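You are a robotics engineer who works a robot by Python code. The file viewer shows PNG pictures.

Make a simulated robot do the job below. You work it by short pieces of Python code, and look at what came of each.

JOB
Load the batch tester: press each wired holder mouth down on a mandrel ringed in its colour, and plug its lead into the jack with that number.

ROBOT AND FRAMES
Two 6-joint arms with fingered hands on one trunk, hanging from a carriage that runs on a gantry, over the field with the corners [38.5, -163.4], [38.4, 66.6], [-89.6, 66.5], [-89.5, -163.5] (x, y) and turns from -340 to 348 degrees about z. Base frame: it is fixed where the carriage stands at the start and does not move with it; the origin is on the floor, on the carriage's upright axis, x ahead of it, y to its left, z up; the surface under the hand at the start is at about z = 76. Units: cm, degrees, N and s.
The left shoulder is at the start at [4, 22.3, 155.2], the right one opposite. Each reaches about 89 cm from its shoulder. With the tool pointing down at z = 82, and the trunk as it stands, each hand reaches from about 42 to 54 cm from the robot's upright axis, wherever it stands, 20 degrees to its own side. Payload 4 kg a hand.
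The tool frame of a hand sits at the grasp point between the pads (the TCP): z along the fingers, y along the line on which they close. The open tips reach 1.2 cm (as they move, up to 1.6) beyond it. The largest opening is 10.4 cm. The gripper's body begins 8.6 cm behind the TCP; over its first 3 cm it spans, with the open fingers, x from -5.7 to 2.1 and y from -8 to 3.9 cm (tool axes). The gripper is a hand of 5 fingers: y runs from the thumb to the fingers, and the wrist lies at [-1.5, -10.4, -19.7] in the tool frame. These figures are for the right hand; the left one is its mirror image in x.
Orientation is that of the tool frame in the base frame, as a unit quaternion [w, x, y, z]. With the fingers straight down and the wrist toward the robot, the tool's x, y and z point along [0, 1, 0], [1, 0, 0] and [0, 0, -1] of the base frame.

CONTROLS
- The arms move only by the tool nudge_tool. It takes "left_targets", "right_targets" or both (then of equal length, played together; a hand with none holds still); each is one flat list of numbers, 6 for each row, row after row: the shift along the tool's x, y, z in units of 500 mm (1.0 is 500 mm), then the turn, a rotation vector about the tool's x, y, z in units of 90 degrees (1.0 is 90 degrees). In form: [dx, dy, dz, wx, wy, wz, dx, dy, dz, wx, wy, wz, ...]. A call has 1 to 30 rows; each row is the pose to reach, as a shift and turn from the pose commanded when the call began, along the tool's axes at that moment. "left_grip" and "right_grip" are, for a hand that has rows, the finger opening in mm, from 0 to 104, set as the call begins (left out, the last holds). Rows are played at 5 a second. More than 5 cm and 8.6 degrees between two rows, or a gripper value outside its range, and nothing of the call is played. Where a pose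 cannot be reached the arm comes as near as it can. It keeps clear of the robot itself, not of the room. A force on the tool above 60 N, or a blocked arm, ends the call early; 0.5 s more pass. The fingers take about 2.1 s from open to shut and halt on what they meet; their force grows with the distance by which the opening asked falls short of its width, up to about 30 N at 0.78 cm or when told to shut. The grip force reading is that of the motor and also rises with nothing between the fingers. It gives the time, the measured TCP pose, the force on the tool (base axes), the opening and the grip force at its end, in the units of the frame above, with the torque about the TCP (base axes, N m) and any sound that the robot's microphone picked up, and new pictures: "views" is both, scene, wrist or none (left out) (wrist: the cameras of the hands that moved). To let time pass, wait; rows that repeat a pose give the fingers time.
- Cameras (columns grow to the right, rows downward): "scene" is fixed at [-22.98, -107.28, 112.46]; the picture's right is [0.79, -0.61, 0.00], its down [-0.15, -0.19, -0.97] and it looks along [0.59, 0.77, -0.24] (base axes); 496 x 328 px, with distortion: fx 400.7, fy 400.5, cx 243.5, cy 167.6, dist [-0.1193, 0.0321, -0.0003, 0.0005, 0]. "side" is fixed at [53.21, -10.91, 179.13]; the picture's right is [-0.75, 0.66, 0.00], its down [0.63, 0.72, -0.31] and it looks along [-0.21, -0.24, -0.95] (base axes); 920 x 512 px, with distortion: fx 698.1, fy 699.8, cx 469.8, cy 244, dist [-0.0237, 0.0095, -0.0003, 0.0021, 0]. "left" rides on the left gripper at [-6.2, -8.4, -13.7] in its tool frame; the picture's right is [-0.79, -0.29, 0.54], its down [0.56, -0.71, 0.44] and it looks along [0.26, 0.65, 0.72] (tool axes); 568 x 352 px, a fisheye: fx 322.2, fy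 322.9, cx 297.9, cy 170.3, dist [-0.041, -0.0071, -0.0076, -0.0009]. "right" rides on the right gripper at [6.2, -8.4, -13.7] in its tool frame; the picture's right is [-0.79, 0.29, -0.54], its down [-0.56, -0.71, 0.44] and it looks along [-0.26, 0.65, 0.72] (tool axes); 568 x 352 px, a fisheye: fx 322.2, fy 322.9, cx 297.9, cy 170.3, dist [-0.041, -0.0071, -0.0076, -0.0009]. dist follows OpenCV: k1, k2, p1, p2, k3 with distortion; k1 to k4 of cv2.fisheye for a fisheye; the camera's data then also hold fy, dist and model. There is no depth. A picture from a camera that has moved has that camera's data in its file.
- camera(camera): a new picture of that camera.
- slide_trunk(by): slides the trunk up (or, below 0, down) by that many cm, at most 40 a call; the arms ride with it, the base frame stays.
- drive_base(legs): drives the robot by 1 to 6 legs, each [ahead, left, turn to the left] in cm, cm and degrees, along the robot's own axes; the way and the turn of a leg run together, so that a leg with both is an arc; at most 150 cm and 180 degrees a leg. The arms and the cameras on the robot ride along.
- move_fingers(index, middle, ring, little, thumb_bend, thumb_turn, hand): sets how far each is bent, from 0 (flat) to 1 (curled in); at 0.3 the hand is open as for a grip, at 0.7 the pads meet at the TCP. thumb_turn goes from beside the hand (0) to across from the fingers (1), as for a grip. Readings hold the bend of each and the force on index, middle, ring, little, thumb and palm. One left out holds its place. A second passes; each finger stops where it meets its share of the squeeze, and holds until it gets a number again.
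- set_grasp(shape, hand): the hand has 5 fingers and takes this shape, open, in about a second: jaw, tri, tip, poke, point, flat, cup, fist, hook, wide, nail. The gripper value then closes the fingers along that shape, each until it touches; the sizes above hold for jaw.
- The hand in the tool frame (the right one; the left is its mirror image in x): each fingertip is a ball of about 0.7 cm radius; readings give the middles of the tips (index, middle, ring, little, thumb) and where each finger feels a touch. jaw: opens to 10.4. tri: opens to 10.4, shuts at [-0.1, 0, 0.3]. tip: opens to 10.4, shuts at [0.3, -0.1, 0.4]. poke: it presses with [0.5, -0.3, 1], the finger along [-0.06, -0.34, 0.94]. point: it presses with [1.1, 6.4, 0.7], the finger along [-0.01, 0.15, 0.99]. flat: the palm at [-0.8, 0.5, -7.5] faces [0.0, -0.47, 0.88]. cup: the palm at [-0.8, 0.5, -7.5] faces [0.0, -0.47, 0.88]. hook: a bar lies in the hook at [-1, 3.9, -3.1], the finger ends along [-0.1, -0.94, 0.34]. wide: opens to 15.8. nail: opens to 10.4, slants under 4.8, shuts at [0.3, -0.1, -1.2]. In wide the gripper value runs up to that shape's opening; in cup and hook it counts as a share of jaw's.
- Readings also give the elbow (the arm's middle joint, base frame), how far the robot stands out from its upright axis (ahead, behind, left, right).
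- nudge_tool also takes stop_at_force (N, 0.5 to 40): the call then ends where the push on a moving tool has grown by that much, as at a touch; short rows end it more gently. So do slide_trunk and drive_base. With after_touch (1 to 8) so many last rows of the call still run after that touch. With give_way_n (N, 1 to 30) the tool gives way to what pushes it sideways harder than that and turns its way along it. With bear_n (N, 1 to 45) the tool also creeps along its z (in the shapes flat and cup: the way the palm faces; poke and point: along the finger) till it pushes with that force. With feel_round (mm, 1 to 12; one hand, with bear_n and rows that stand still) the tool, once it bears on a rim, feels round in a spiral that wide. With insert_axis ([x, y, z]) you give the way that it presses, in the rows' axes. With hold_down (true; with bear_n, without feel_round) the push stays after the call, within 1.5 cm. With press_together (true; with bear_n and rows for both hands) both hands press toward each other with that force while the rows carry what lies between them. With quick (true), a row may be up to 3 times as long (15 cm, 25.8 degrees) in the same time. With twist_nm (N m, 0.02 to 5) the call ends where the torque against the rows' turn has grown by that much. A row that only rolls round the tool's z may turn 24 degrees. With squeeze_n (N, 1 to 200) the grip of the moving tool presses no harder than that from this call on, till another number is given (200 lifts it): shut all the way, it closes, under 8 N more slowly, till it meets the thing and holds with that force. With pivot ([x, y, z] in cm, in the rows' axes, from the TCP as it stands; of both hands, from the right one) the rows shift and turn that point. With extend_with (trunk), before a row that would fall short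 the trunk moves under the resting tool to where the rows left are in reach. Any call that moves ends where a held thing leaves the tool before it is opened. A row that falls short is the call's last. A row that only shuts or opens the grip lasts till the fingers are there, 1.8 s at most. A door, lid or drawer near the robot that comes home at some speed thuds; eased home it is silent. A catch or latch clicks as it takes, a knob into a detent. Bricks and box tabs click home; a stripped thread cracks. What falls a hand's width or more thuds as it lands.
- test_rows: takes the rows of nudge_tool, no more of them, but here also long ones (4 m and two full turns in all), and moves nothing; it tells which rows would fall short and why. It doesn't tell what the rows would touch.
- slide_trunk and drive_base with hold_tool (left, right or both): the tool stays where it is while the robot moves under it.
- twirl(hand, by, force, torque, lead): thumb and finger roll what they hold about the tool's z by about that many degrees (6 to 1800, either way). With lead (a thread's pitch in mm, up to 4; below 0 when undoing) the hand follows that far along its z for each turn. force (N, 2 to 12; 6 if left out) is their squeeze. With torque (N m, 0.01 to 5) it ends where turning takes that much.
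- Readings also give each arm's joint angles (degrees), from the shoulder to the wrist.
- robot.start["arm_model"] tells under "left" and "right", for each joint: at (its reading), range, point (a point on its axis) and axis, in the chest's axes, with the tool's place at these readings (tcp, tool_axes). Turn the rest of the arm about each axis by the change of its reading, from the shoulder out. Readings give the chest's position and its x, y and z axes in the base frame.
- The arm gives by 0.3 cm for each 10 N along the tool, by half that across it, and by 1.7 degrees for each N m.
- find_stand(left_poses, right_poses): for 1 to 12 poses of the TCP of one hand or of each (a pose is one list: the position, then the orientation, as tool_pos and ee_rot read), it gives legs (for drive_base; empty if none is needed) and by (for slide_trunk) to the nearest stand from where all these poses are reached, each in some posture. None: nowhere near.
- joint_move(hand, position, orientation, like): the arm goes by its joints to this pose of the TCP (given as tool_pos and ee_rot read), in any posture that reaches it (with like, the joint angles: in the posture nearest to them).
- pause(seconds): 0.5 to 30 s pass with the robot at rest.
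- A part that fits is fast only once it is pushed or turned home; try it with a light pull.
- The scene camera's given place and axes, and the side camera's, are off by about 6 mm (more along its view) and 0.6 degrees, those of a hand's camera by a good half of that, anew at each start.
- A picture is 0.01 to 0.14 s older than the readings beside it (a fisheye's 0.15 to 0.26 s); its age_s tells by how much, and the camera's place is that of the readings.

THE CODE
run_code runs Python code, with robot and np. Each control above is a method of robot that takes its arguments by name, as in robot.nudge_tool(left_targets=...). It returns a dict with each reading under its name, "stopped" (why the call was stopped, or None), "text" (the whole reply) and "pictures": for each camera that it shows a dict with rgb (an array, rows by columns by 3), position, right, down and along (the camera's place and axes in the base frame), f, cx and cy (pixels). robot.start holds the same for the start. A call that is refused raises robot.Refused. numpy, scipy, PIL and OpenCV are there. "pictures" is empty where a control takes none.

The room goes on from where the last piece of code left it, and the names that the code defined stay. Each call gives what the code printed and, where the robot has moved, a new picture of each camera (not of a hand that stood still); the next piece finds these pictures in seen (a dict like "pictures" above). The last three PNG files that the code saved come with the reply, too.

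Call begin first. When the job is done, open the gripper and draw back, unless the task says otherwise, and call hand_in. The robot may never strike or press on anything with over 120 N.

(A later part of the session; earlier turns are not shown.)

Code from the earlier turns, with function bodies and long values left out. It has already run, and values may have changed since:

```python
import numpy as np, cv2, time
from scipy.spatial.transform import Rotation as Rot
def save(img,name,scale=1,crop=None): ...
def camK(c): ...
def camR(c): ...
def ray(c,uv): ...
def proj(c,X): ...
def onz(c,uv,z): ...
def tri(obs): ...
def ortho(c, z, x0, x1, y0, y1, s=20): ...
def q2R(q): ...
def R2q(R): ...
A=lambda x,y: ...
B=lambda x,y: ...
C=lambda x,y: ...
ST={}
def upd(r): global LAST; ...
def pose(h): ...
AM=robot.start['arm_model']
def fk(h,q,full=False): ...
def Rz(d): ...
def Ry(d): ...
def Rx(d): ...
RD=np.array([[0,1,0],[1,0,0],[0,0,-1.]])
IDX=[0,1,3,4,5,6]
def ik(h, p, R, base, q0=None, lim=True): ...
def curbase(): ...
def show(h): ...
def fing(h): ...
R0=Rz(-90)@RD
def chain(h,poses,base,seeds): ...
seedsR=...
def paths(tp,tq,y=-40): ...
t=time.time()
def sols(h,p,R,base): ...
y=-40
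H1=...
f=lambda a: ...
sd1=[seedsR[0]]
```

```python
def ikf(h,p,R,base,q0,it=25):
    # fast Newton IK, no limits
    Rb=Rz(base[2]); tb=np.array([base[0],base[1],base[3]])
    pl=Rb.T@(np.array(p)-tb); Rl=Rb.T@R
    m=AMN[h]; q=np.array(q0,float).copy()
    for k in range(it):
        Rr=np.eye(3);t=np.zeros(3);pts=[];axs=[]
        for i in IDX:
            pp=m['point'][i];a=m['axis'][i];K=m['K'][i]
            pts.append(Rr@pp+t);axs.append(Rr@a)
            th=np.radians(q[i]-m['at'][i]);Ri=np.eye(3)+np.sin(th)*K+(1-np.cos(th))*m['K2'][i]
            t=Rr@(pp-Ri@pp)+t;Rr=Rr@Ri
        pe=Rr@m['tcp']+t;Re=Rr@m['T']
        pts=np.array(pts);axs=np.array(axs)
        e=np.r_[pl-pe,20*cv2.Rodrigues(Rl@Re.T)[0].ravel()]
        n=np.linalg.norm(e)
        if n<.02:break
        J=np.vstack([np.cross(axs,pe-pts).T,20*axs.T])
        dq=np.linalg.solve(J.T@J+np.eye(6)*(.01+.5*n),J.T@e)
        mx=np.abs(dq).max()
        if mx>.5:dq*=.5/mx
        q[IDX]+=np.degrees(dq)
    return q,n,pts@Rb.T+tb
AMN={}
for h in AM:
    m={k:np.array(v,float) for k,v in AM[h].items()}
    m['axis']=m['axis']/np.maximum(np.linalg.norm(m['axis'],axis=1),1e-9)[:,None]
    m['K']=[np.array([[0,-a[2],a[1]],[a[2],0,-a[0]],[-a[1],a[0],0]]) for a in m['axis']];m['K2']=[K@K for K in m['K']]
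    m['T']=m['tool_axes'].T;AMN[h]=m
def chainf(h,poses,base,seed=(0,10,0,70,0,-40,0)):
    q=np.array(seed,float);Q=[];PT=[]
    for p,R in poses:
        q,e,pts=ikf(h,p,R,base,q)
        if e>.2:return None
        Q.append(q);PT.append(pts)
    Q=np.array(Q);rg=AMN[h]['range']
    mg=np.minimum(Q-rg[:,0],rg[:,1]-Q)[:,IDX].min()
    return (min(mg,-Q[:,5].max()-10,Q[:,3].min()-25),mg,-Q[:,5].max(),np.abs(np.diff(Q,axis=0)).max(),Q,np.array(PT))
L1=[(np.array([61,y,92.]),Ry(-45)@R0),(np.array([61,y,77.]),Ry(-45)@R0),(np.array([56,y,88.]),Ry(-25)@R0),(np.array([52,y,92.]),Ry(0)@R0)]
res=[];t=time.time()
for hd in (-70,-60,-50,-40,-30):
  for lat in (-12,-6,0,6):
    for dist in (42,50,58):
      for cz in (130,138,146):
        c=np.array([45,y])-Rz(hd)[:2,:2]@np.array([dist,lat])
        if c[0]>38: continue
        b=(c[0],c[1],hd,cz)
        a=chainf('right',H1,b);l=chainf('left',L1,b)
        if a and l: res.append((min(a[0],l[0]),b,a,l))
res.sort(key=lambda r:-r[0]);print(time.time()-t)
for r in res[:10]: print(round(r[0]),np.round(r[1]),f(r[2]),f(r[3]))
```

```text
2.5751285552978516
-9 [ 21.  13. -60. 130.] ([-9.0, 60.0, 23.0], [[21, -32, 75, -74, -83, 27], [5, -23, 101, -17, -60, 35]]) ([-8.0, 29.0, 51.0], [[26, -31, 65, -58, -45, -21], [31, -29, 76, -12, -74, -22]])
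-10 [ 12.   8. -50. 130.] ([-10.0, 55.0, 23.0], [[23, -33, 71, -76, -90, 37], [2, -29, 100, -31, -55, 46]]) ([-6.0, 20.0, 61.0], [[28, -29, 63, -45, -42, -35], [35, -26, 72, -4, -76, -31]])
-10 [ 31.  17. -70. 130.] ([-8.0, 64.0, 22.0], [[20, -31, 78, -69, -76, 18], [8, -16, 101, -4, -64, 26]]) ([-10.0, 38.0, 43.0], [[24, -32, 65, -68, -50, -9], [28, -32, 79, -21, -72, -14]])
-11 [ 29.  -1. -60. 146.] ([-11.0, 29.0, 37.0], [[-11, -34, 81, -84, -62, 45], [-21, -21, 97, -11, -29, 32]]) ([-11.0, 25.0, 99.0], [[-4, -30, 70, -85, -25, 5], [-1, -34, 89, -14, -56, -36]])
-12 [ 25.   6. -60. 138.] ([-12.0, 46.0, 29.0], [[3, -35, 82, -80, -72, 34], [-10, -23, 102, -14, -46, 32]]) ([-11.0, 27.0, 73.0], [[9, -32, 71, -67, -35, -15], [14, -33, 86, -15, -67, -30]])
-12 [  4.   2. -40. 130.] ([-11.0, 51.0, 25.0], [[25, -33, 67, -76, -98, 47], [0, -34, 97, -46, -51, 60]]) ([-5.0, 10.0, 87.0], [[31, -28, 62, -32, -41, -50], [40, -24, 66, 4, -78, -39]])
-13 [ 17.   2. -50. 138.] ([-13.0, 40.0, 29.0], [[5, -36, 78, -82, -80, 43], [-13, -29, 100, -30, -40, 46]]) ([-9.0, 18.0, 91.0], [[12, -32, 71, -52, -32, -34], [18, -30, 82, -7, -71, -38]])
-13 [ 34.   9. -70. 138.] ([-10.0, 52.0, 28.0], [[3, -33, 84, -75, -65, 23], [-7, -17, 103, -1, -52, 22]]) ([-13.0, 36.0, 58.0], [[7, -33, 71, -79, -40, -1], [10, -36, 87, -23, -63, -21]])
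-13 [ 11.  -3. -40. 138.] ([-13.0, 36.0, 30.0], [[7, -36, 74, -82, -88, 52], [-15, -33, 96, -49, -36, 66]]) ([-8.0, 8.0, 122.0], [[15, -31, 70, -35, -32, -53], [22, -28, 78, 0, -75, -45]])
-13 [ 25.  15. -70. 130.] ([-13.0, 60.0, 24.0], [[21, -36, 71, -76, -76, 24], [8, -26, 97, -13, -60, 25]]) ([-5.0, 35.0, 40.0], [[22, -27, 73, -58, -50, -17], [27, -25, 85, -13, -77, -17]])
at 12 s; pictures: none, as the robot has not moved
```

```python
import inspect
lib3=r'''
class Halt(Exception): pass
def rows_for(h,poses,start=None):
    p0,R0_=start or pose(h); o=[]
    for p,R in poses:
        o+=list(R0_.T@(np.array(p)-p0)/50)+list(Rot.from_matrix(R0_.T@R).as_rotvec()/(np.pi/2))
    return [float(v) for v in o]
def interp(a,b,s):
    return (a[0]+(np.array(b[0])-a[0])*s, a[1]@Rot.from_rotvec(Rot.from_matrix(a[1].T@b[1]).as_rotvec()*s).as_matrix())
def angd(A,B): return float(np.degrees(np.linalg.norm(Rot.from_matrix(A.T@B).as_rotvec())))
def mkpath(W,v=2.5,w=5,ease=True):
    # W: {hand:[poses]} same count each
    W={h:[pose(h)]+[(np.array(p,float),R) for p,R in L] for h,L in W.items()}
    n=len(next(iter(W.values())))-1
    seg=[max(max(np.linalg.norm(L[i+1][0]-L[i][0])/v,angd(L[i][1],L[i+1][1])/w,1e-3) for L in W.values()) for i in range(n)]
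    cum=np.r_[0,np.cumsum(seg)];T=cum[-1]
    N=max(1,int(np.ceil(T*(1.3 if ease else 1))))
    u=np.arange(1,N+1)/N
    if ease: u=u-.3*np.sin(2*np.pi*u)/(2*np.pi)
    out={h:[] for h in W}
    for t in u*T:
        i=min(np.searchsorted(cum,t,side='right')-1,n-1); s=(t-cum[i])/seg[i]
        for h,L in W.items(): out[h].append(interp(L[i],L[i+1],min(s,1)))
    return out
def go(right=None,left=None,v=2.5,w=5,ease=True,test=True,hold=0,quiet=False,**kw):
    W={}
    for h,L in (('right',right),('left',left)):
        if L is not None: W[h]=L if isinstance(L,list) else [L]
    path=mkpath(W,v,w,ease)
    for h in path: path[h]+=[path[h][-1]]*hold
    N=len(next(iter(path.values())))
    nch=int(np.ceil(N/30)); per=int(np.ceil(N/nch))
    if test:
        k=max(1,int(np.ceil(N/28)))
        tr=robot.test_rows(**{h+'_targets':rows_for(h,L[::-1][::k][::-1]) for h,L in path.items()})
        global LT; LT=tr
        if not rows_ok(tr): raise Halt('test_rows: '+tr['text'])
    for i in range(0,N,per):
        r=upd(robot.nudge_tool(**{h+'_targets':rows_for(h,L[i:i+per]) for h,L in path.items()},**kw))
        if r['stopped']:
            if 'stop_at_force' in kw: 
                if not quiet: print('stopped:',r['stopped'])
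                return r
            raise Halt(r['text'])
    for h in path:
        e=np.linalg.norm(pose(h)[0]-path[h][-1][0]); a=angd(pose(h)[1],path[h][-1][1])
        if (e>.35 or a>1.5) and not quiet: print('!!',h,'off by',round(e,2),round(a,1),head(r))
    return r
def head(r): return r['text'].split('time_s')[0].strip()
def grip(h,mm,n=5,**kw):
    return upd(robot.nudge_tool(**{h+'_targets':[0.]*6*n,h+'_grip':mm},**kw))
def cam(n): return robot.camera(camera=n)['pictures'][n]
def drive_to(x,y,hd,**kw):
    x0,y0,h0=ST['robot x, y, heading']
    d=Rz(h0)[:2,:2].T@np.array([x-x0,y-y0]); th=hd-h0
    t=np.radians(th)
    if abs(t)>1e-3:
        V=np.array([[np.sin(t),-(1-np.cos(t))],[1-np.cos(t),np.sin(t)]])/t
        d=np.linalg.solve(V,d)
    r=upd(robot.drive_base(legs=[[float(d[0]),float(d[1]),float(th)]],**kw))
    if r['stopped']: raise Halt(r['text'])
    return r
'''
open('lib3.py','w').write(lib3); exec(lib3)
p,R=pose('left')
tr=robot.test_rows(left_targets=rows_for('left',[(p+[-3,3,3],R),(p+[-6,6,6],R)])); print(tr)
tr=robot.test_rows(left_targets=rows_for('left',[(p+[-3,3,3],R),(p+[60,6,6],R)])); print(tr)
for cz in (136,142,148):
  for dy in (38,45,52):
    b=(17,y+dy,-90,cz)
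    a=chainf('right',[([14.7,y,85],Ry(-60)@R0),([14.7,y,95],Ry(-60)@R0),([12,y,106],Ry(-40)@R0),([8,y,108],Ry(-20)@R0)],b)
    l=chainf('left',[([22.5,y,83],Ry(40)@R0),([24,y,95],Ry(40)@R0),([35,y,100],Ry(40)@R0)],b)
    print(cz,dy,f(a),f(l))
```

```text
{'stopped': None, 'text': "left hand would fall short: row 1, 2 (row 1: the arm would meet the robot's body; short by 5.1 cm and 0.0 degrees; no clear posture reaches the last pose from here; it does with the tool turned by [-21.0, -21.0, 0.0] degrees about the base axes; with extend_with the robot looks for a place from which the rows are in reach)\nleft fingertips at the last pose, as now bent (base frame): [[61.5, 2.4, 103.6], [61.6, 4.5, 103.5], [61.6, 6.6, 103.9], [61.2, 9.0, 105.7], [49.8, 3.5, 103.7]]", 'left hand would fall short': "row 1, 2 (row 1: the arm would meet the robot's body; short by 5.1 cm and 0.0 degrees; no clear posture reaches the last pose from here; it does with the tool turned by [-21.0, -21.0, 0.0] degrees about the base axes; with extend_with the robot looks for a place from which the rows are in reach)", 'left fingertips at the last pose, as now bent (base frame)': [[61.5, 2.4, 103.6], [61.6, 4.5, 103.5], [61.6, 6.6, 103.9], [61.2, 9.0, 105.7], [49.8, 3.5, 103.7]], 'pictures': {}}
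{'stopped': None, 'text': "left hand would fall short: row 1, 2 (row 1: the arm would meet the robot's body; short by 5.1 cm and 0.0 degrees; no clear posture reaches the last pose from here; with extend_with the robot looks for a place from which the rows are in reach)\nleft fingertips at the last pose, as now bent (base frame): [[127.5, 2.4, 103.6], [127.6, 4.5, 103.5], [127.6, 6.6, 103.9], [127.2, 9.0, 105.7], [115.8, 3.5, 103.7]]", 'left hand would fall short': "row 1, 2 (row 1: the arm would meet the robot's body; short by 5.1 cm and 0.0 degrees; no clear posture reaches the last pose from here; with extend_with the robot looks for a place from which the rows are in reach)", 'left fingertips at the last pose, as now bent (base frame)': [[127.5, 2.4, 103.6], [127.6, 4.5, 103.5], [127.6, 6.6, 103.9], [127.2, 9.0, 105.7], [115.8, 3.5, 103.7]], 'pictures': {}}
136 38 ([-29.0, 55.0, 39.0], [[-17, -10, 106, 52, -55, -3], [3, -52, 140, -27, -100, -24]]) ([1.0, 57.0, 40.0], [[-17, -16, 109, 27, -57, -4], [-17, 18, 138, 41, -70, 31]])
136 45 ([-15.0, 54.0, 34.0], [[-6, -9, 96, 51, -54, 0], [12, -38, 129, -19, -101, -8]]) ([6.0, 57.0, 31.0], [[-6, -14, 99, 26, -57, 0], [-4, 13, 127, 41, -76, 28]])
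136 52 ([-5.0, 52.0, 30.0], [[6, -7, 83, 53, -52, 0], [21, -28, 116, -11, -98, 2]]) ([9.0, 54.0, 23.0], [[6, -12, 87, 27, -54, 2], [8, 10, 114, 40, -77, 24]])
142 38 ([-23.0, 48.0, 37.0], [[-14, -7, 93, 61, -48, -13], [-6, -46, 136, -17, -91, -20]]) ([6.0, 48.0, 31.0], [[-15, -13, 97, 33, -48, -9], [-19, 14, 129, 41, -64, 21]])
142 45 ([-11.0, 48.0, 35.0], [[-2, -6, 82, 61, -48, -11], [4, -34, 125, -13, -91, -7]]) ([9.0, 47.0, 25.0], [[-4, -11, 87, 32, -47, -5], [-6, 11, 119, 41, -68, 20]])
142 52 ([-3.0, 46.0, 33.0], [[11, -5, 67, 64, -46, -14], [14, -26, 113, -8, -89, 2]]) ([12.0, 45.0, 25.0], [[8, -9, 73, 34, -45, -5], [6, 9, 106, 40, -69, 17]])
148 38 ([-16.0, 44.0, 39.0], [[-8, -4, 76, 74, -44, -27], [-13, -39, 130, -9, -81, -16]]) ([10.0, 40.0, 27.0], [[-11, -10, 83, 42, -40, -17], [-19, 11, 120, 43, -57, 13]])
148 45 ([-7.0, 43.0, 38.0], [[4, -4, 63, 75, -43, -28], [-1, -30, 120, -8, -81, -5]]) ([12.0, 38.0, 28.0], [[1, -9, 72, 42, -38, -15], [-7, 9, 110, 43, -61, 12]])
148 52 ([-0.0, 42.0, 41.0], [[22, -2, 37, 85, -42, -39], [10, -23, 107, -5, -79, 2]]) ([14.0, 35.0, 33.0], [[14, -7, 55, 46, -35, -17], [5, 8, 97, 42, -62, 9]])
at 12 s; pictures: scene, side
```

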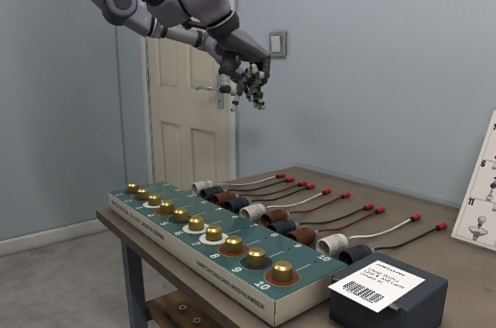

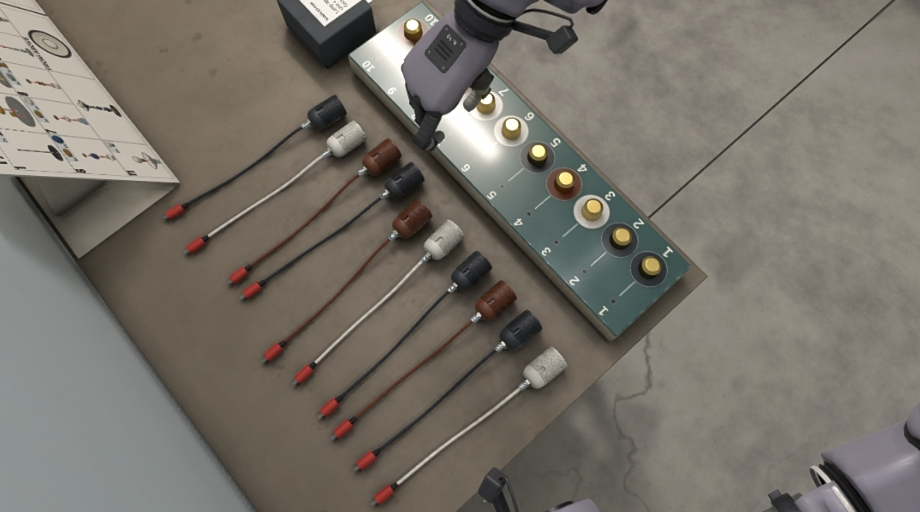

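```python
def rows_ok(tr): return not any('fall short' in k for k in tr)
open('lib3.py','a').write("\ndef rows_ok(tr): return not any('fall short' in k for k in tr)\n")
t=time.time()
r=drive_to(-25,0,0); print(head(r),ST['robot x, y, heading'],ST['time_s'],time.time()-t)
b=curbase()
pl=np.array([25,24,108.]);Rl=Rx(-30)@RD
q,e,pts=ikf('left',pl,Rl,b,[0,10,0,70,0,-40,0]);print(q,e)
r=upd(robot.joint_move(hand='left',position=pl.tolist(),orientation=R2q(Rl),like=q.tolist()));print(head(r));show('left')
pr=np.array([25,-24,108.]);Rr=Rx(30)@RD
print(ikf('right',pr,Rr,b,[0,10,0,70,0,-40,0])[0])
r=go(right=(pr,Rr));show('right'); print(LT)
robot.set_grasp(shape='tri',hand='right'); upd(robot.set_grasp(shape='tip',hand='left'))
print(ST['time_s'],time.time()-t)
```

```text
[-25.35, -0.35, 0.3] 13.7 2.2045633792877197
[  2.55  13.76   0.   102.25  38.42 -64.67  10.45] 3.526268536061974e-05

left p [ 24.86  24.02 108.01] x [ 0.    0.87 -0.5 ] y [1. 0. 0.] z [ 0.   -0.5  -0.87] w 10.39 gf 0.0 F [-0.4, -0.1, -0.2] T [0.03, 0.02, -0.01] q [2.7, 13.3, 0.0, 102.0, 38.2, -64.6, 10.3] elb [-17.29, 30.18, 121.98]
[  1.92  13.37   0.   102.99  37.53 -64.5   11.18]
right p [ 25.14 -23.92 107.82] x [-0.    0.87  0.5 ] y [ 1.  0. -0.] z [-0.    0.5  -0.87] w 3.99 gf 0.1 F [-0.2, -0.1, 0.4] T [0.02, -0.02, -0.01] q [2.5, 13.5, 0.0, 102.0, 37.8, -64.4, 10.5] elb [-16.71, -30.03, 121.91]
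{'stopped': None, 'text': 'every row is in reach\nright fingertips at the last pose, as now bent (base frame): [[27.7, -23.8, 109.4], [24.7, -27.1, 111.5], [24.4, -28.9, 111.4], [24.2, -30.6, 111.2], [22.3, -24.4, 109.1]]', 'every row is in reach': '', 'right fingertips at the last pose, as now bent (base frame)': [[27.7, -23.8, 109.4], [24.7, -27.1, 111.5], [24.4, -28.9, 111.4], [24.2, -30.6, 111.2], [22.3, -24.4, 109.1]], 'pictures': {}}
22.6 9.937727212905884
at 23 s; pictures: scene, right, left, side
```

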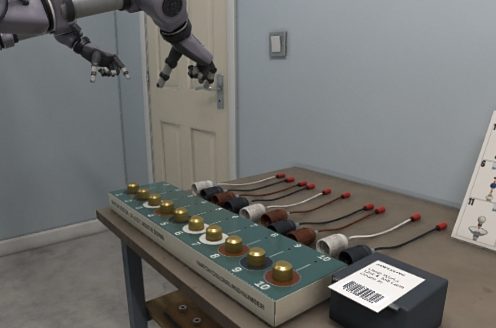

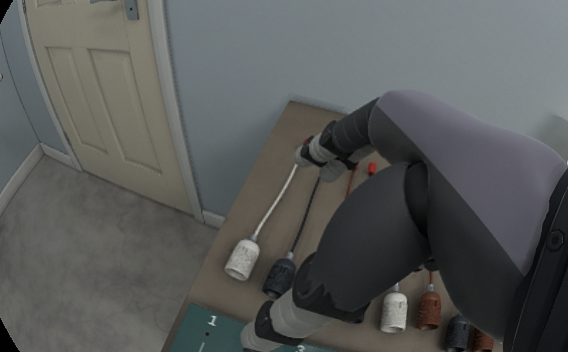

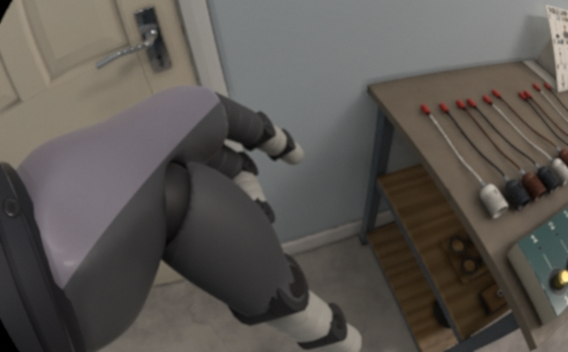

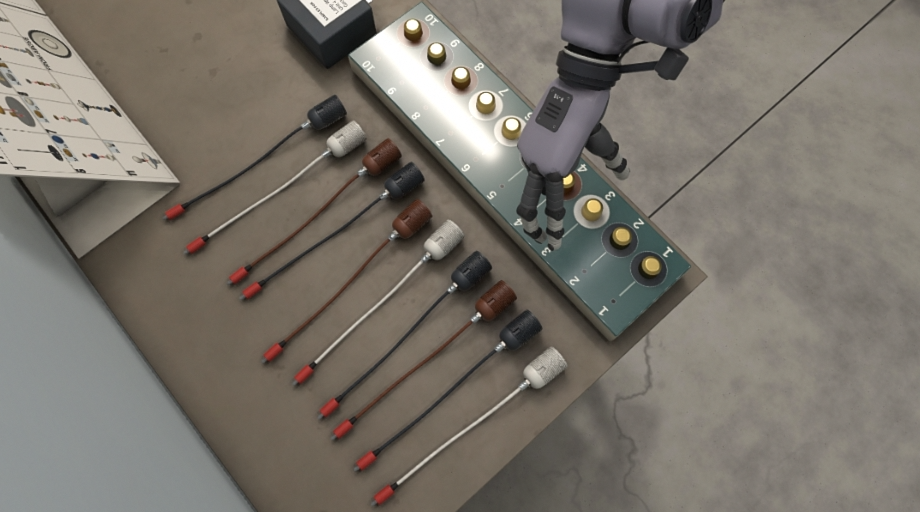

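```python
def fkw(h,q,b=None):
    b=b or curbase(); p,R=fk(h,q); return Rz(b[2])@p+np.array([b[0],b[1],b[3]]),Rz(b[2])@R
q0=np.array(ST['right_joint angles'])
for q1,q4 in ((-10,100),(0,90),(10,80),(20,70),(30,60),(20,90)):
    qa=q0.copy();qa[0]=q1;qa[3]=q4;qa[1]=8
    L=[fkw('right',q0+(qa-q0)*s) for s in (.33,.66,1)]
    q2s=list(range(6,-24,-2))
    for q2 in q2s:
        qb=qa.copy();qb[1]=q2;L.append(fkw('right',qb))
    tr=robot.test_rows(right_targets=rows_for('right',L))
    tx=tr['text'].split('\n')[0]
    import re
    m=re.search(r'\(row (\d+)',tx)
    print(q1,q4,q2s[int(m.group(1))-4] if m else None,tx[-230:-90] if m else tx)
```

```text
-10 100 -12 15, 16, 17, 18 (row 13: the arm would meet the robot's body; short by 0.5 cm and 1.0 degrees; the last pose is in reach with the trunk moved
0 90 -14 15, 16, 17, 18 (row 14: the arm would meet the robot's body; short by 2.3 cm and 2.0 degrees; the last pose is in reach with the trunk moved
10 80 -12 15, 16, 17, 18 (row 13: the arm would meet the robot's body; short by 0.6 cm and 0.0 degrees; the last pose is in reach with the trunk moved
20 70 -14 row 14, 15, 16, 17, 18 (row 14: the arm would meet the robot's body; short by 2.3 cm and 2.0 degrees; another posture of the arm reaches the
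30 60 -18  short: row 16, 17, 18 (row 16: the arm would meet the robot's body; short by 2.8 cm and 2.0 degrees; another posture of the arm reaches the
20 90 -14 15, 16, 17, 18 (row 14: the arm would meet the robot's body; short by 1.7 cm and 2.0 degrees; the last pose is in reach with the trunk moved
at 25 s; pictures: scene, side
```

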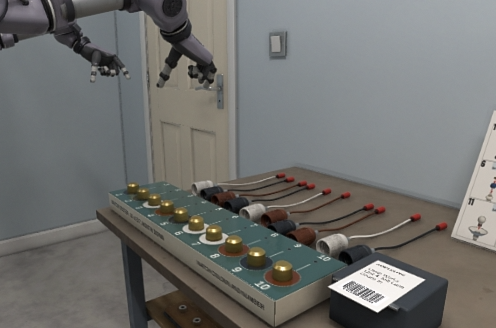

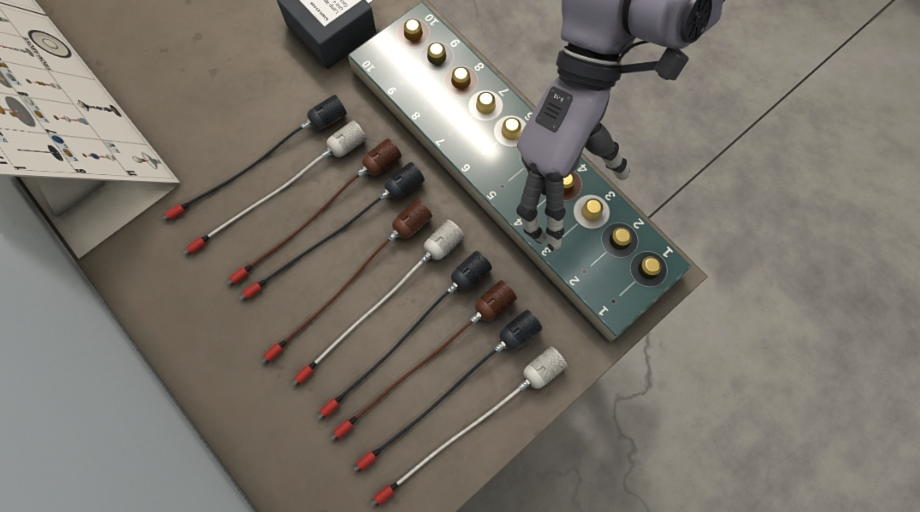

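```python
for h in AMN: AMN[h]['range'][1,0]=-11
H1=[(np.array([34,y,92.]),Ry(30)@R0),(np.array([34,y,78.]),Ry(30)@R0),(np.array([38,y,90.]),Ry(10)@R0),(np.array([42,y,104.]),Ry(-10)@R0)]
res=[]
for hd in (-70,-60,-50,-40,-30,-20):
  for bx in (38,30,22,14):
    for dy in (25,32,39,46,53,60):
      for cz in (138,144,150):
        b=(bx,y+dy,hd,cz)
        a=chainf('right',H1,b)
        if a: res.append((a[0],b,a))
res.sort(key=lambda r:-r[0])
for r in res[:60:4]: print(round(r[0]),np.round(r[1]),f(r[2]))
print()
res=[]
for yaw in (0,15):
 for cz in (144,150,156):
  for dy in (42,48,54,60):
   for bx in (14,16,18,20,22):
    b=(bx,y+dy,-90,cz)
    a=chainf('right',[([14.7,y,85],Rz(yaw)@Ry(-60)@R0),([14.7,y,92],Rz(yaw)@Ry(-60)@R0),([13,y,107],Rz(yaw)@Ry(-60)@R0)],b)
    l=chainf('left',[([19,y,93],Rz(-yaw)@Ry(45)@R0),([24,y,93],Rz(-yaw)@Ry(45)@R0),([35,y,100],Rz(-yaw)@Ry(45)@R0)],b)
    if a and l: res.append((min(a[0],l[0]),b+(yaw,),a,l))
res.sort(key=lambda r:-r[0])
for r in res[:40:3]: print(round(r[0]),np.round(r[1]),f(r[2]),f(r[3]))
```

```text
22 [ 30  20 -30 144] ([22.0, 66.0, 40.0], [[-4, 15, 89, -31, -89, 52], [-14, 34, 121, 0, -85, 79]])
18 [ 38  13 -30 150] ([18.0, 59.0, 43.0], [[-20, 13, 93, -34, -81, 62], [-37, 33, 126, -10, -71, 90]])
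15 [ 30  13 -30 150] ([15.0, 60.0, 47.0], [[-9, 6, 85, -41, -83, 58], [-18, 15, 119, -17, -78, 71]])
15 [ 30  20 -40 144] ([15.0, 61.0, 43.0], [[6, 4, 80, -42, -82, 44], [3, 12, 113, -11, -85, 54]])
14 [ 30   6 -20 150] ([14.0, 68.0, 41.0], [[-22, 4, 96, -41, -89, 67], [-34, 12, 129, -25, -78, 83]])
13 [ 38  20 -50 138] ([13.0, 65.0, 34.0], [[6, 2, 92, -42, -84, 29], [8, 11, 120, -6, -94, 43]])
13 [ 22  20 -30 144] ([17.0, 65.0, 45.0], [[8, 8, 77, -38, -88, 51], [3, 16, 110, -12, -87, 64]])
11 [ 22  13 -30 144] ([11.0, 71.0, 40.0], [[2, 0, 86, -46, -91, 50], [-1, 4, 117, -24, -89, 59]])
10 [ 14  13 -20 138] ([10.0, 85.0, 34.0], [[7, 6, 91, -41, -105, 50], [7, 12, 119, -21, -103, 65]])
8 [ 38  13 -30 144] ([8.0, 69.0, 37.0], [[-23, 16, 106, -31, -91, 57], [-45, 54, 136, -3, -78, 107]])
8 [ 30  13 -30 138] ([8.0, 80.0, 32.0], [[-9, 8, 107, -39, -100, 44], [-11, 23, 136, -8, -101, 69]])
7 [ 30  13 -40 138] ([7.0, 74.0, 32.0], [[-1, -4, 99, -50, -91, 35], [3, 0, 127, -22, -97, 44]])
6 [ 14   6 -20 144] ([6.0, 79.0, 39.0], [[2, -4, 86, -50, -98, 58], [-1, -5, 117, -36, -91, 63]])
5 [ 14   6 -20 138] ([5.0, 88.0, 32.0], [[3, -5, 95, -52, -105, 49], [5, -6, 123, -38, -101, 56]])
4 [ 38  20 -60 144] ([4.0, 50.0, 48.0], [[12, -7, 72, -52, -69, 33], [12, -6, 105, -16, -80, 30]])

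2 [ 16   2 -90 150  15] ([6.0, 55.0, 33.0], [[13, -2, 47, 79, -55, -41], [-4, -5, 109, 54, -75, 5]]) ([2.0, 62.0, 20.0], [[-3, -9, 89, 44, -62, -15], [-5, 18, 102, 66, -65, -4]])
1 [ 14   8 -90 144  15] ([1.0, 57.0, 29.0], [[15, -5, 56, 68, -57, -26], [7, -10, 107, 48, -80, 12]]) ([4.0, 68.0, 20.0], [[5, -7, 91, 43, -68, -7], [5, 21, 100, 67, -71, 2]])
-1 [ 16   8 -90 150   0] ([1.0, 41.0, 33.0], [[16, -3, 42, 86, -41, -41], [-2, -10, 106, 43, -63, 12]]) ([-1.0, 48.0, 17.0], [[1, -12, 84, 35, -48, -4], [-2, 12, 99, 53, -57, 7]])
-2 [ 16  14 -90 144   0] ([0.0, 43.0, 28.0], [[18, -5, 53, 71, -43, -22], [9, -11, 104, 40, -68, 19]]) ([-2.0, 54.0, 17.0], [[9, -13, 84, 30, -54, 4], [8, 12, 98, 50, -64, 14]])
-3 [ 14  14 -90 144   0] ([-3.0, 41.0, 28.0], [[18, -7, 52, 69, -41, -23], [9, -14, 103, 36, -68, 18]]) ([1.0, 55.0, 18.0], [[9, -10, 85, 33, -55, 4], [8, 15, 97, 53, -63, 13]])
-4 [ 18   2 -90 144  15] ([8.0, 60.0, 27.0], [[3, -1, 73, 69, -60, -23], [-3, -2, 119, 55, -80, 15]]) ([-4.0, 70.0, 23.0], [[-4, -15, 100, 35, -70, -9], [-6, 17, 113, 61, -70, 6]])
-4 [ 20   8 -90 144  15] ([11.0, 60.0, 28.0], [[15, 1, 57, 74, -60, -27], [7, 3, 108, 60, -78, 15]]) ([-4.0, 67.0, 19.0], [[6, -15, 88, 34, -67, -8], [5, 10, 103, 56, -74, 4]])
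-6 [ 20   8 -90 150   0] ([8.0, 44.0, 33.0], [[15, 1, 43, 88, -44, -41], [-2, -3, 107, 50, -62, 14]]) ([-6.0, 46.0, 16.0], [[1, -17, 81, 31, -46, -4], [-2, 5, 100, 46, -58, 7]])
-7 [ 14   8 -90 144   0] ([-7.0, 44.0, 27.0], [[5, -9, 69, 63, -44, -17], [-1, -18, 114, 35, -72, 16]]) ([-1.0, 58.0, 22.0], [[-1, -12, 97, 31, -58, 3], [-3, 18, 108, 54, -61, 17]])
-7 [ 20   2 -90 144  15] ([11.0, 61.0, 27.0], [[3, 1, 73, 72, -61, -23], [-3, 3, 119, 60, -78, 16]]) ([-7.0, 69.0, 22.0], [[-4, -18, 99, 32, -69, -10], [-5, 13, 114, 57, -72, 6]])
-9 [ 22   8 -90 150   0] ([12.0, 46.0, 33.0], [[16, 3, 42, 90, -46, -41], [-2, 1, 107, 53, -61, 15]]) ([-9.0, 45.0, 17.0], [[2, -20, 80, 28, -45, -5], [-2, 2, 100, 43, -59, 7]])
-10 [ 20   8 -90 144   0] ([7.0, 46.0, 27.0], [[5, -1, 71, 70, -46, -17], [-1, -4, 116, 45, -69, 22]]) ([-10.0, 56.0, 19.0], [[-1, -21, 94, 23, -56, 1], [-2, 6, 110, 43, -65, 16]])
-11 [ 22   2 -90 150   0] ([12.0, 45.0, 32.0], [[2, 2, 61, 85, -45, -34], [-12, 2, 116, 54, -60, 14]]) ([-11.0, 47.0, 17.0], [[-9, -22, 90, 28, -47, -8], [-12, 2, 110, 43, -58, 7]])
-17 [ 22   2 -90 144   0] ([11.0, 47.0, 27.0], [[-6, 1, 82, 71, -47, -16], [-11, 1, 126, 49, -67, 23]]) ([-17.0, 57.0, 21.0], [[-11, -28, 102, 21, -57, -5], [-12, 2, 120, 39, -66, 15]])
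at 25 s; pictures: none, as the robot has not moved
```

```python
r=drive_to(18,12,-90); print(head(r),ST['robot x, y, heading'])
r=upd(robot.slide_trunk(by=-5)); print(ST['chest position'],ST['chest axes'])
show('right');show('left')
grip('right',30,8);grip('left',30,8)
go(right=([6,-36,97],Rz(10)@Ry(-45)@R0),left=([36,-36,97],Rz(-10)@Ry(45)@R0))
show('right');show('left')
a=cam('right');b=cam('left')
save(a['rgb'],'a.png',2);save(b['rgb'],'b.png',2)
```

```text
[17.34, 12.76, -86.9]
[17.29, 12.65, 150.25] [[0.0538, -0.9985, 0.0], [0.9985, 0.0538, 0.0], [0.0, 0.0, 1.0]]
right p [ -4.04 -39.   102.9 ] x [0.87 0.04 0.5 ] y [ 0.05 -1.   -0.  ] z [ 0.5   0.03 -0.87] w 9.77 gf 0.0 F [0.3, 0.3, -0.2] T [0.0, 0.0, 0.0] q [2.4, 13.5, 0.0, 102.3, 37.8, -64.4, 10.7] elb [-12.63, 2.8, 116.68]
left p [ 43.65 -36.51 103.19] x [ 0.86  0.04 -0.5 ] y [ 0.05 -1.    0.  ] z [-0.5  -0.03 -0.86] w 9.88 gf 0.0 F [0.8, 0.2, 0.2] T [-0.03, -0.01, -0.01] q [2.8, 13.3, 0.0, 102.2, 38.2, -64.8, 10.3] elb [47.75, 5.63, 116.82]
right p [  6.   -35.96  96.96] x [0.7  0.12 0.71] y [ 0.17 -0.99  0.  ] z [ 0.7   0.12 -0.71] w 3.07 gf 0.1 F [0.2, 0.4, -0.6] T [-0.01, -0.01, 0.01] q [1.7, 5.4, 0.0, 90.9, 52.3, -59.3, -3.4] elb [-7.87, 3.17, 116.07]
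left p [ 35.96 -36.05  96.99] x [ 0.7  -0.12 -0.71] y [-0.17 -0.99  0.  ] z [-0.7   0.12 -0.71] w 2.57 gf 0.0 F [1.4, -0.4, -0.2] T [-0.02, 0.0, 0.0] q [8.4, 9.4, 0.0, 82.9, 59.7, -64.5, -10.0] elb [45.89, 2.43, 116.97]
at 41 s; pictures: scene, right, left, side, a.png, b.png
```

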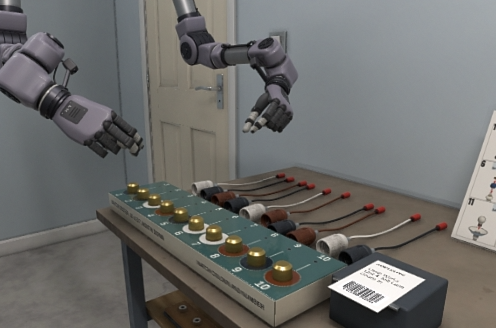

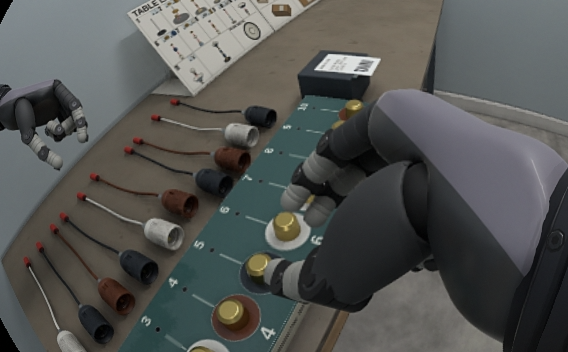

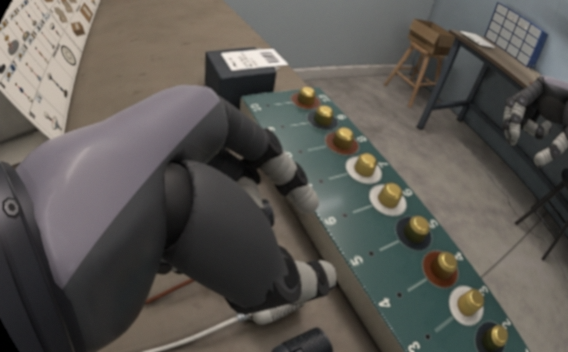

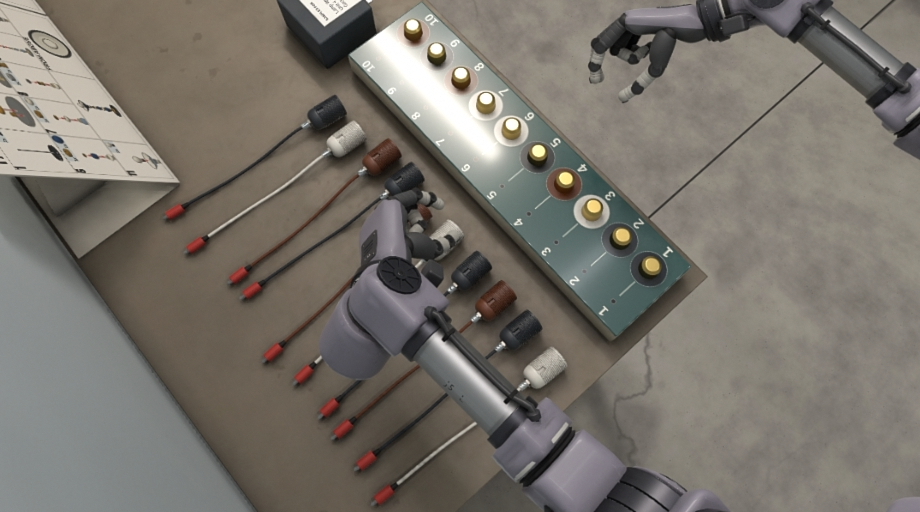

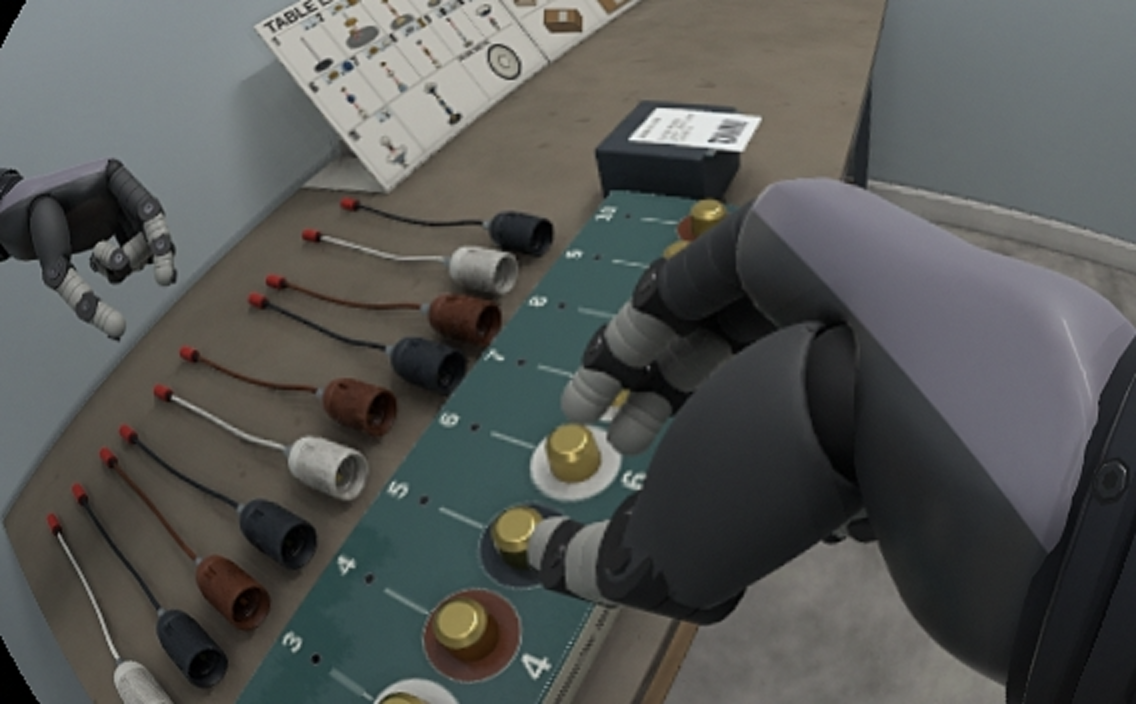

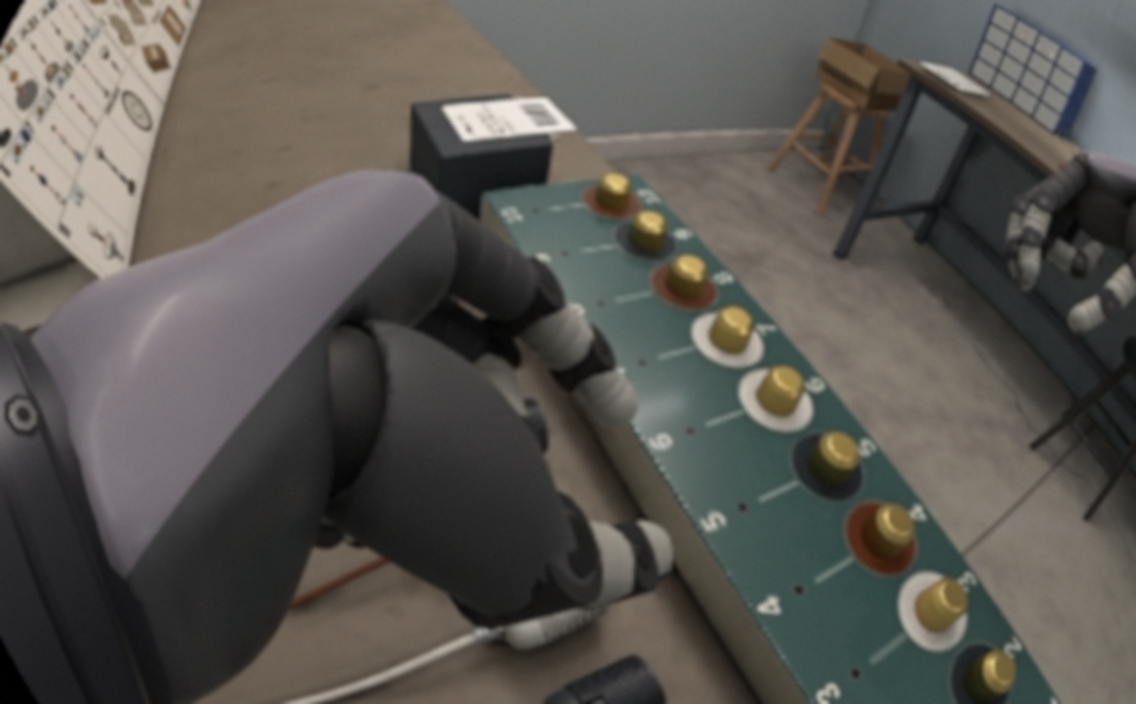

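```python
VIEWS=[]
def snap(h):
    c=dict(cam(h)); c['h']=h; c['tp'],c['tR']=pose(h); c['base']=curbase(); return c
def feas(h,p,R,b=None):
    q,e,pts=ikf(h,p,R,b or curbase(),ST[h+'_joint angles'],40)
    rg=AMN[h]['range']; return e<.1 and np.minimum(q-rg[:,0],rg[:,1]-q)[IDX].min()>1 and q[3]>25 and q[5]<-15
for by in (12,-14,32):
    drive_to(18,by,-90)
    if abs(ST['robot x, y, heading'][2]+90)>1: drive_to(18,by,-90)
    y0=by-48
    for (xr,dyr,zr,yr,lr,pr_),(xl,dyl,zl,yl,ll,pl_) in [((10,0,94,20,-50,0),(32,0,94,-20,45,0)),((6,4,92,0,-35,0),(36,4,93,0,30,0)),((8,-3,100,30,-55,-20),(34,-3,100,-30,55,-20)),((2,0,93,10,-65,15),(30,0,91,-10,50,15))]:
        Pr=(np.array([xr,y0+dyr,zr]),Rz(yr)@Ry(lr)@Rx(pr_)@R0);Pl=(np.array([xl,y0+dyl,zl]),Rz(yl)@Ry(ll)@Rx(pl_)@R0)
        a,b=feas('right',*Pr),feas('left',*Pl)
        if not(a and b): print('skip',by,a,b);continue
        go(right=Pr,left=Pl,hold=2)
        VIEWS+=[snap('right'),snap('left')]
    print(ST['robot x, y, heading'],ST['time_s'])
    go(right=([4,y0,102],Rz(10)@Ry(-45)@R0),left=([36,y0,102],Rz(-10)@Ry(45)@R0))
print(len(VIEWS))
ims=[ortho(c,81,6,30,-76,-8,8) for c in VIEWS]
save(np.vstack([np.hstack(ims[i:i+2]) for i in range(0,16,2)]),'a.png')
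```

```text
!! right off by 0.38 0.2 
skip 12 False True
[17.78, 12.0, -90.0] 47.8
skip -14 False True
[18.07, -13.87, -90.2] 57.8
!! left off by 0.4 0.2 
[17.51, 31.88, -89.3] 71.4
20
at 73 s; pictures: scene, right, left, side, a.png
```

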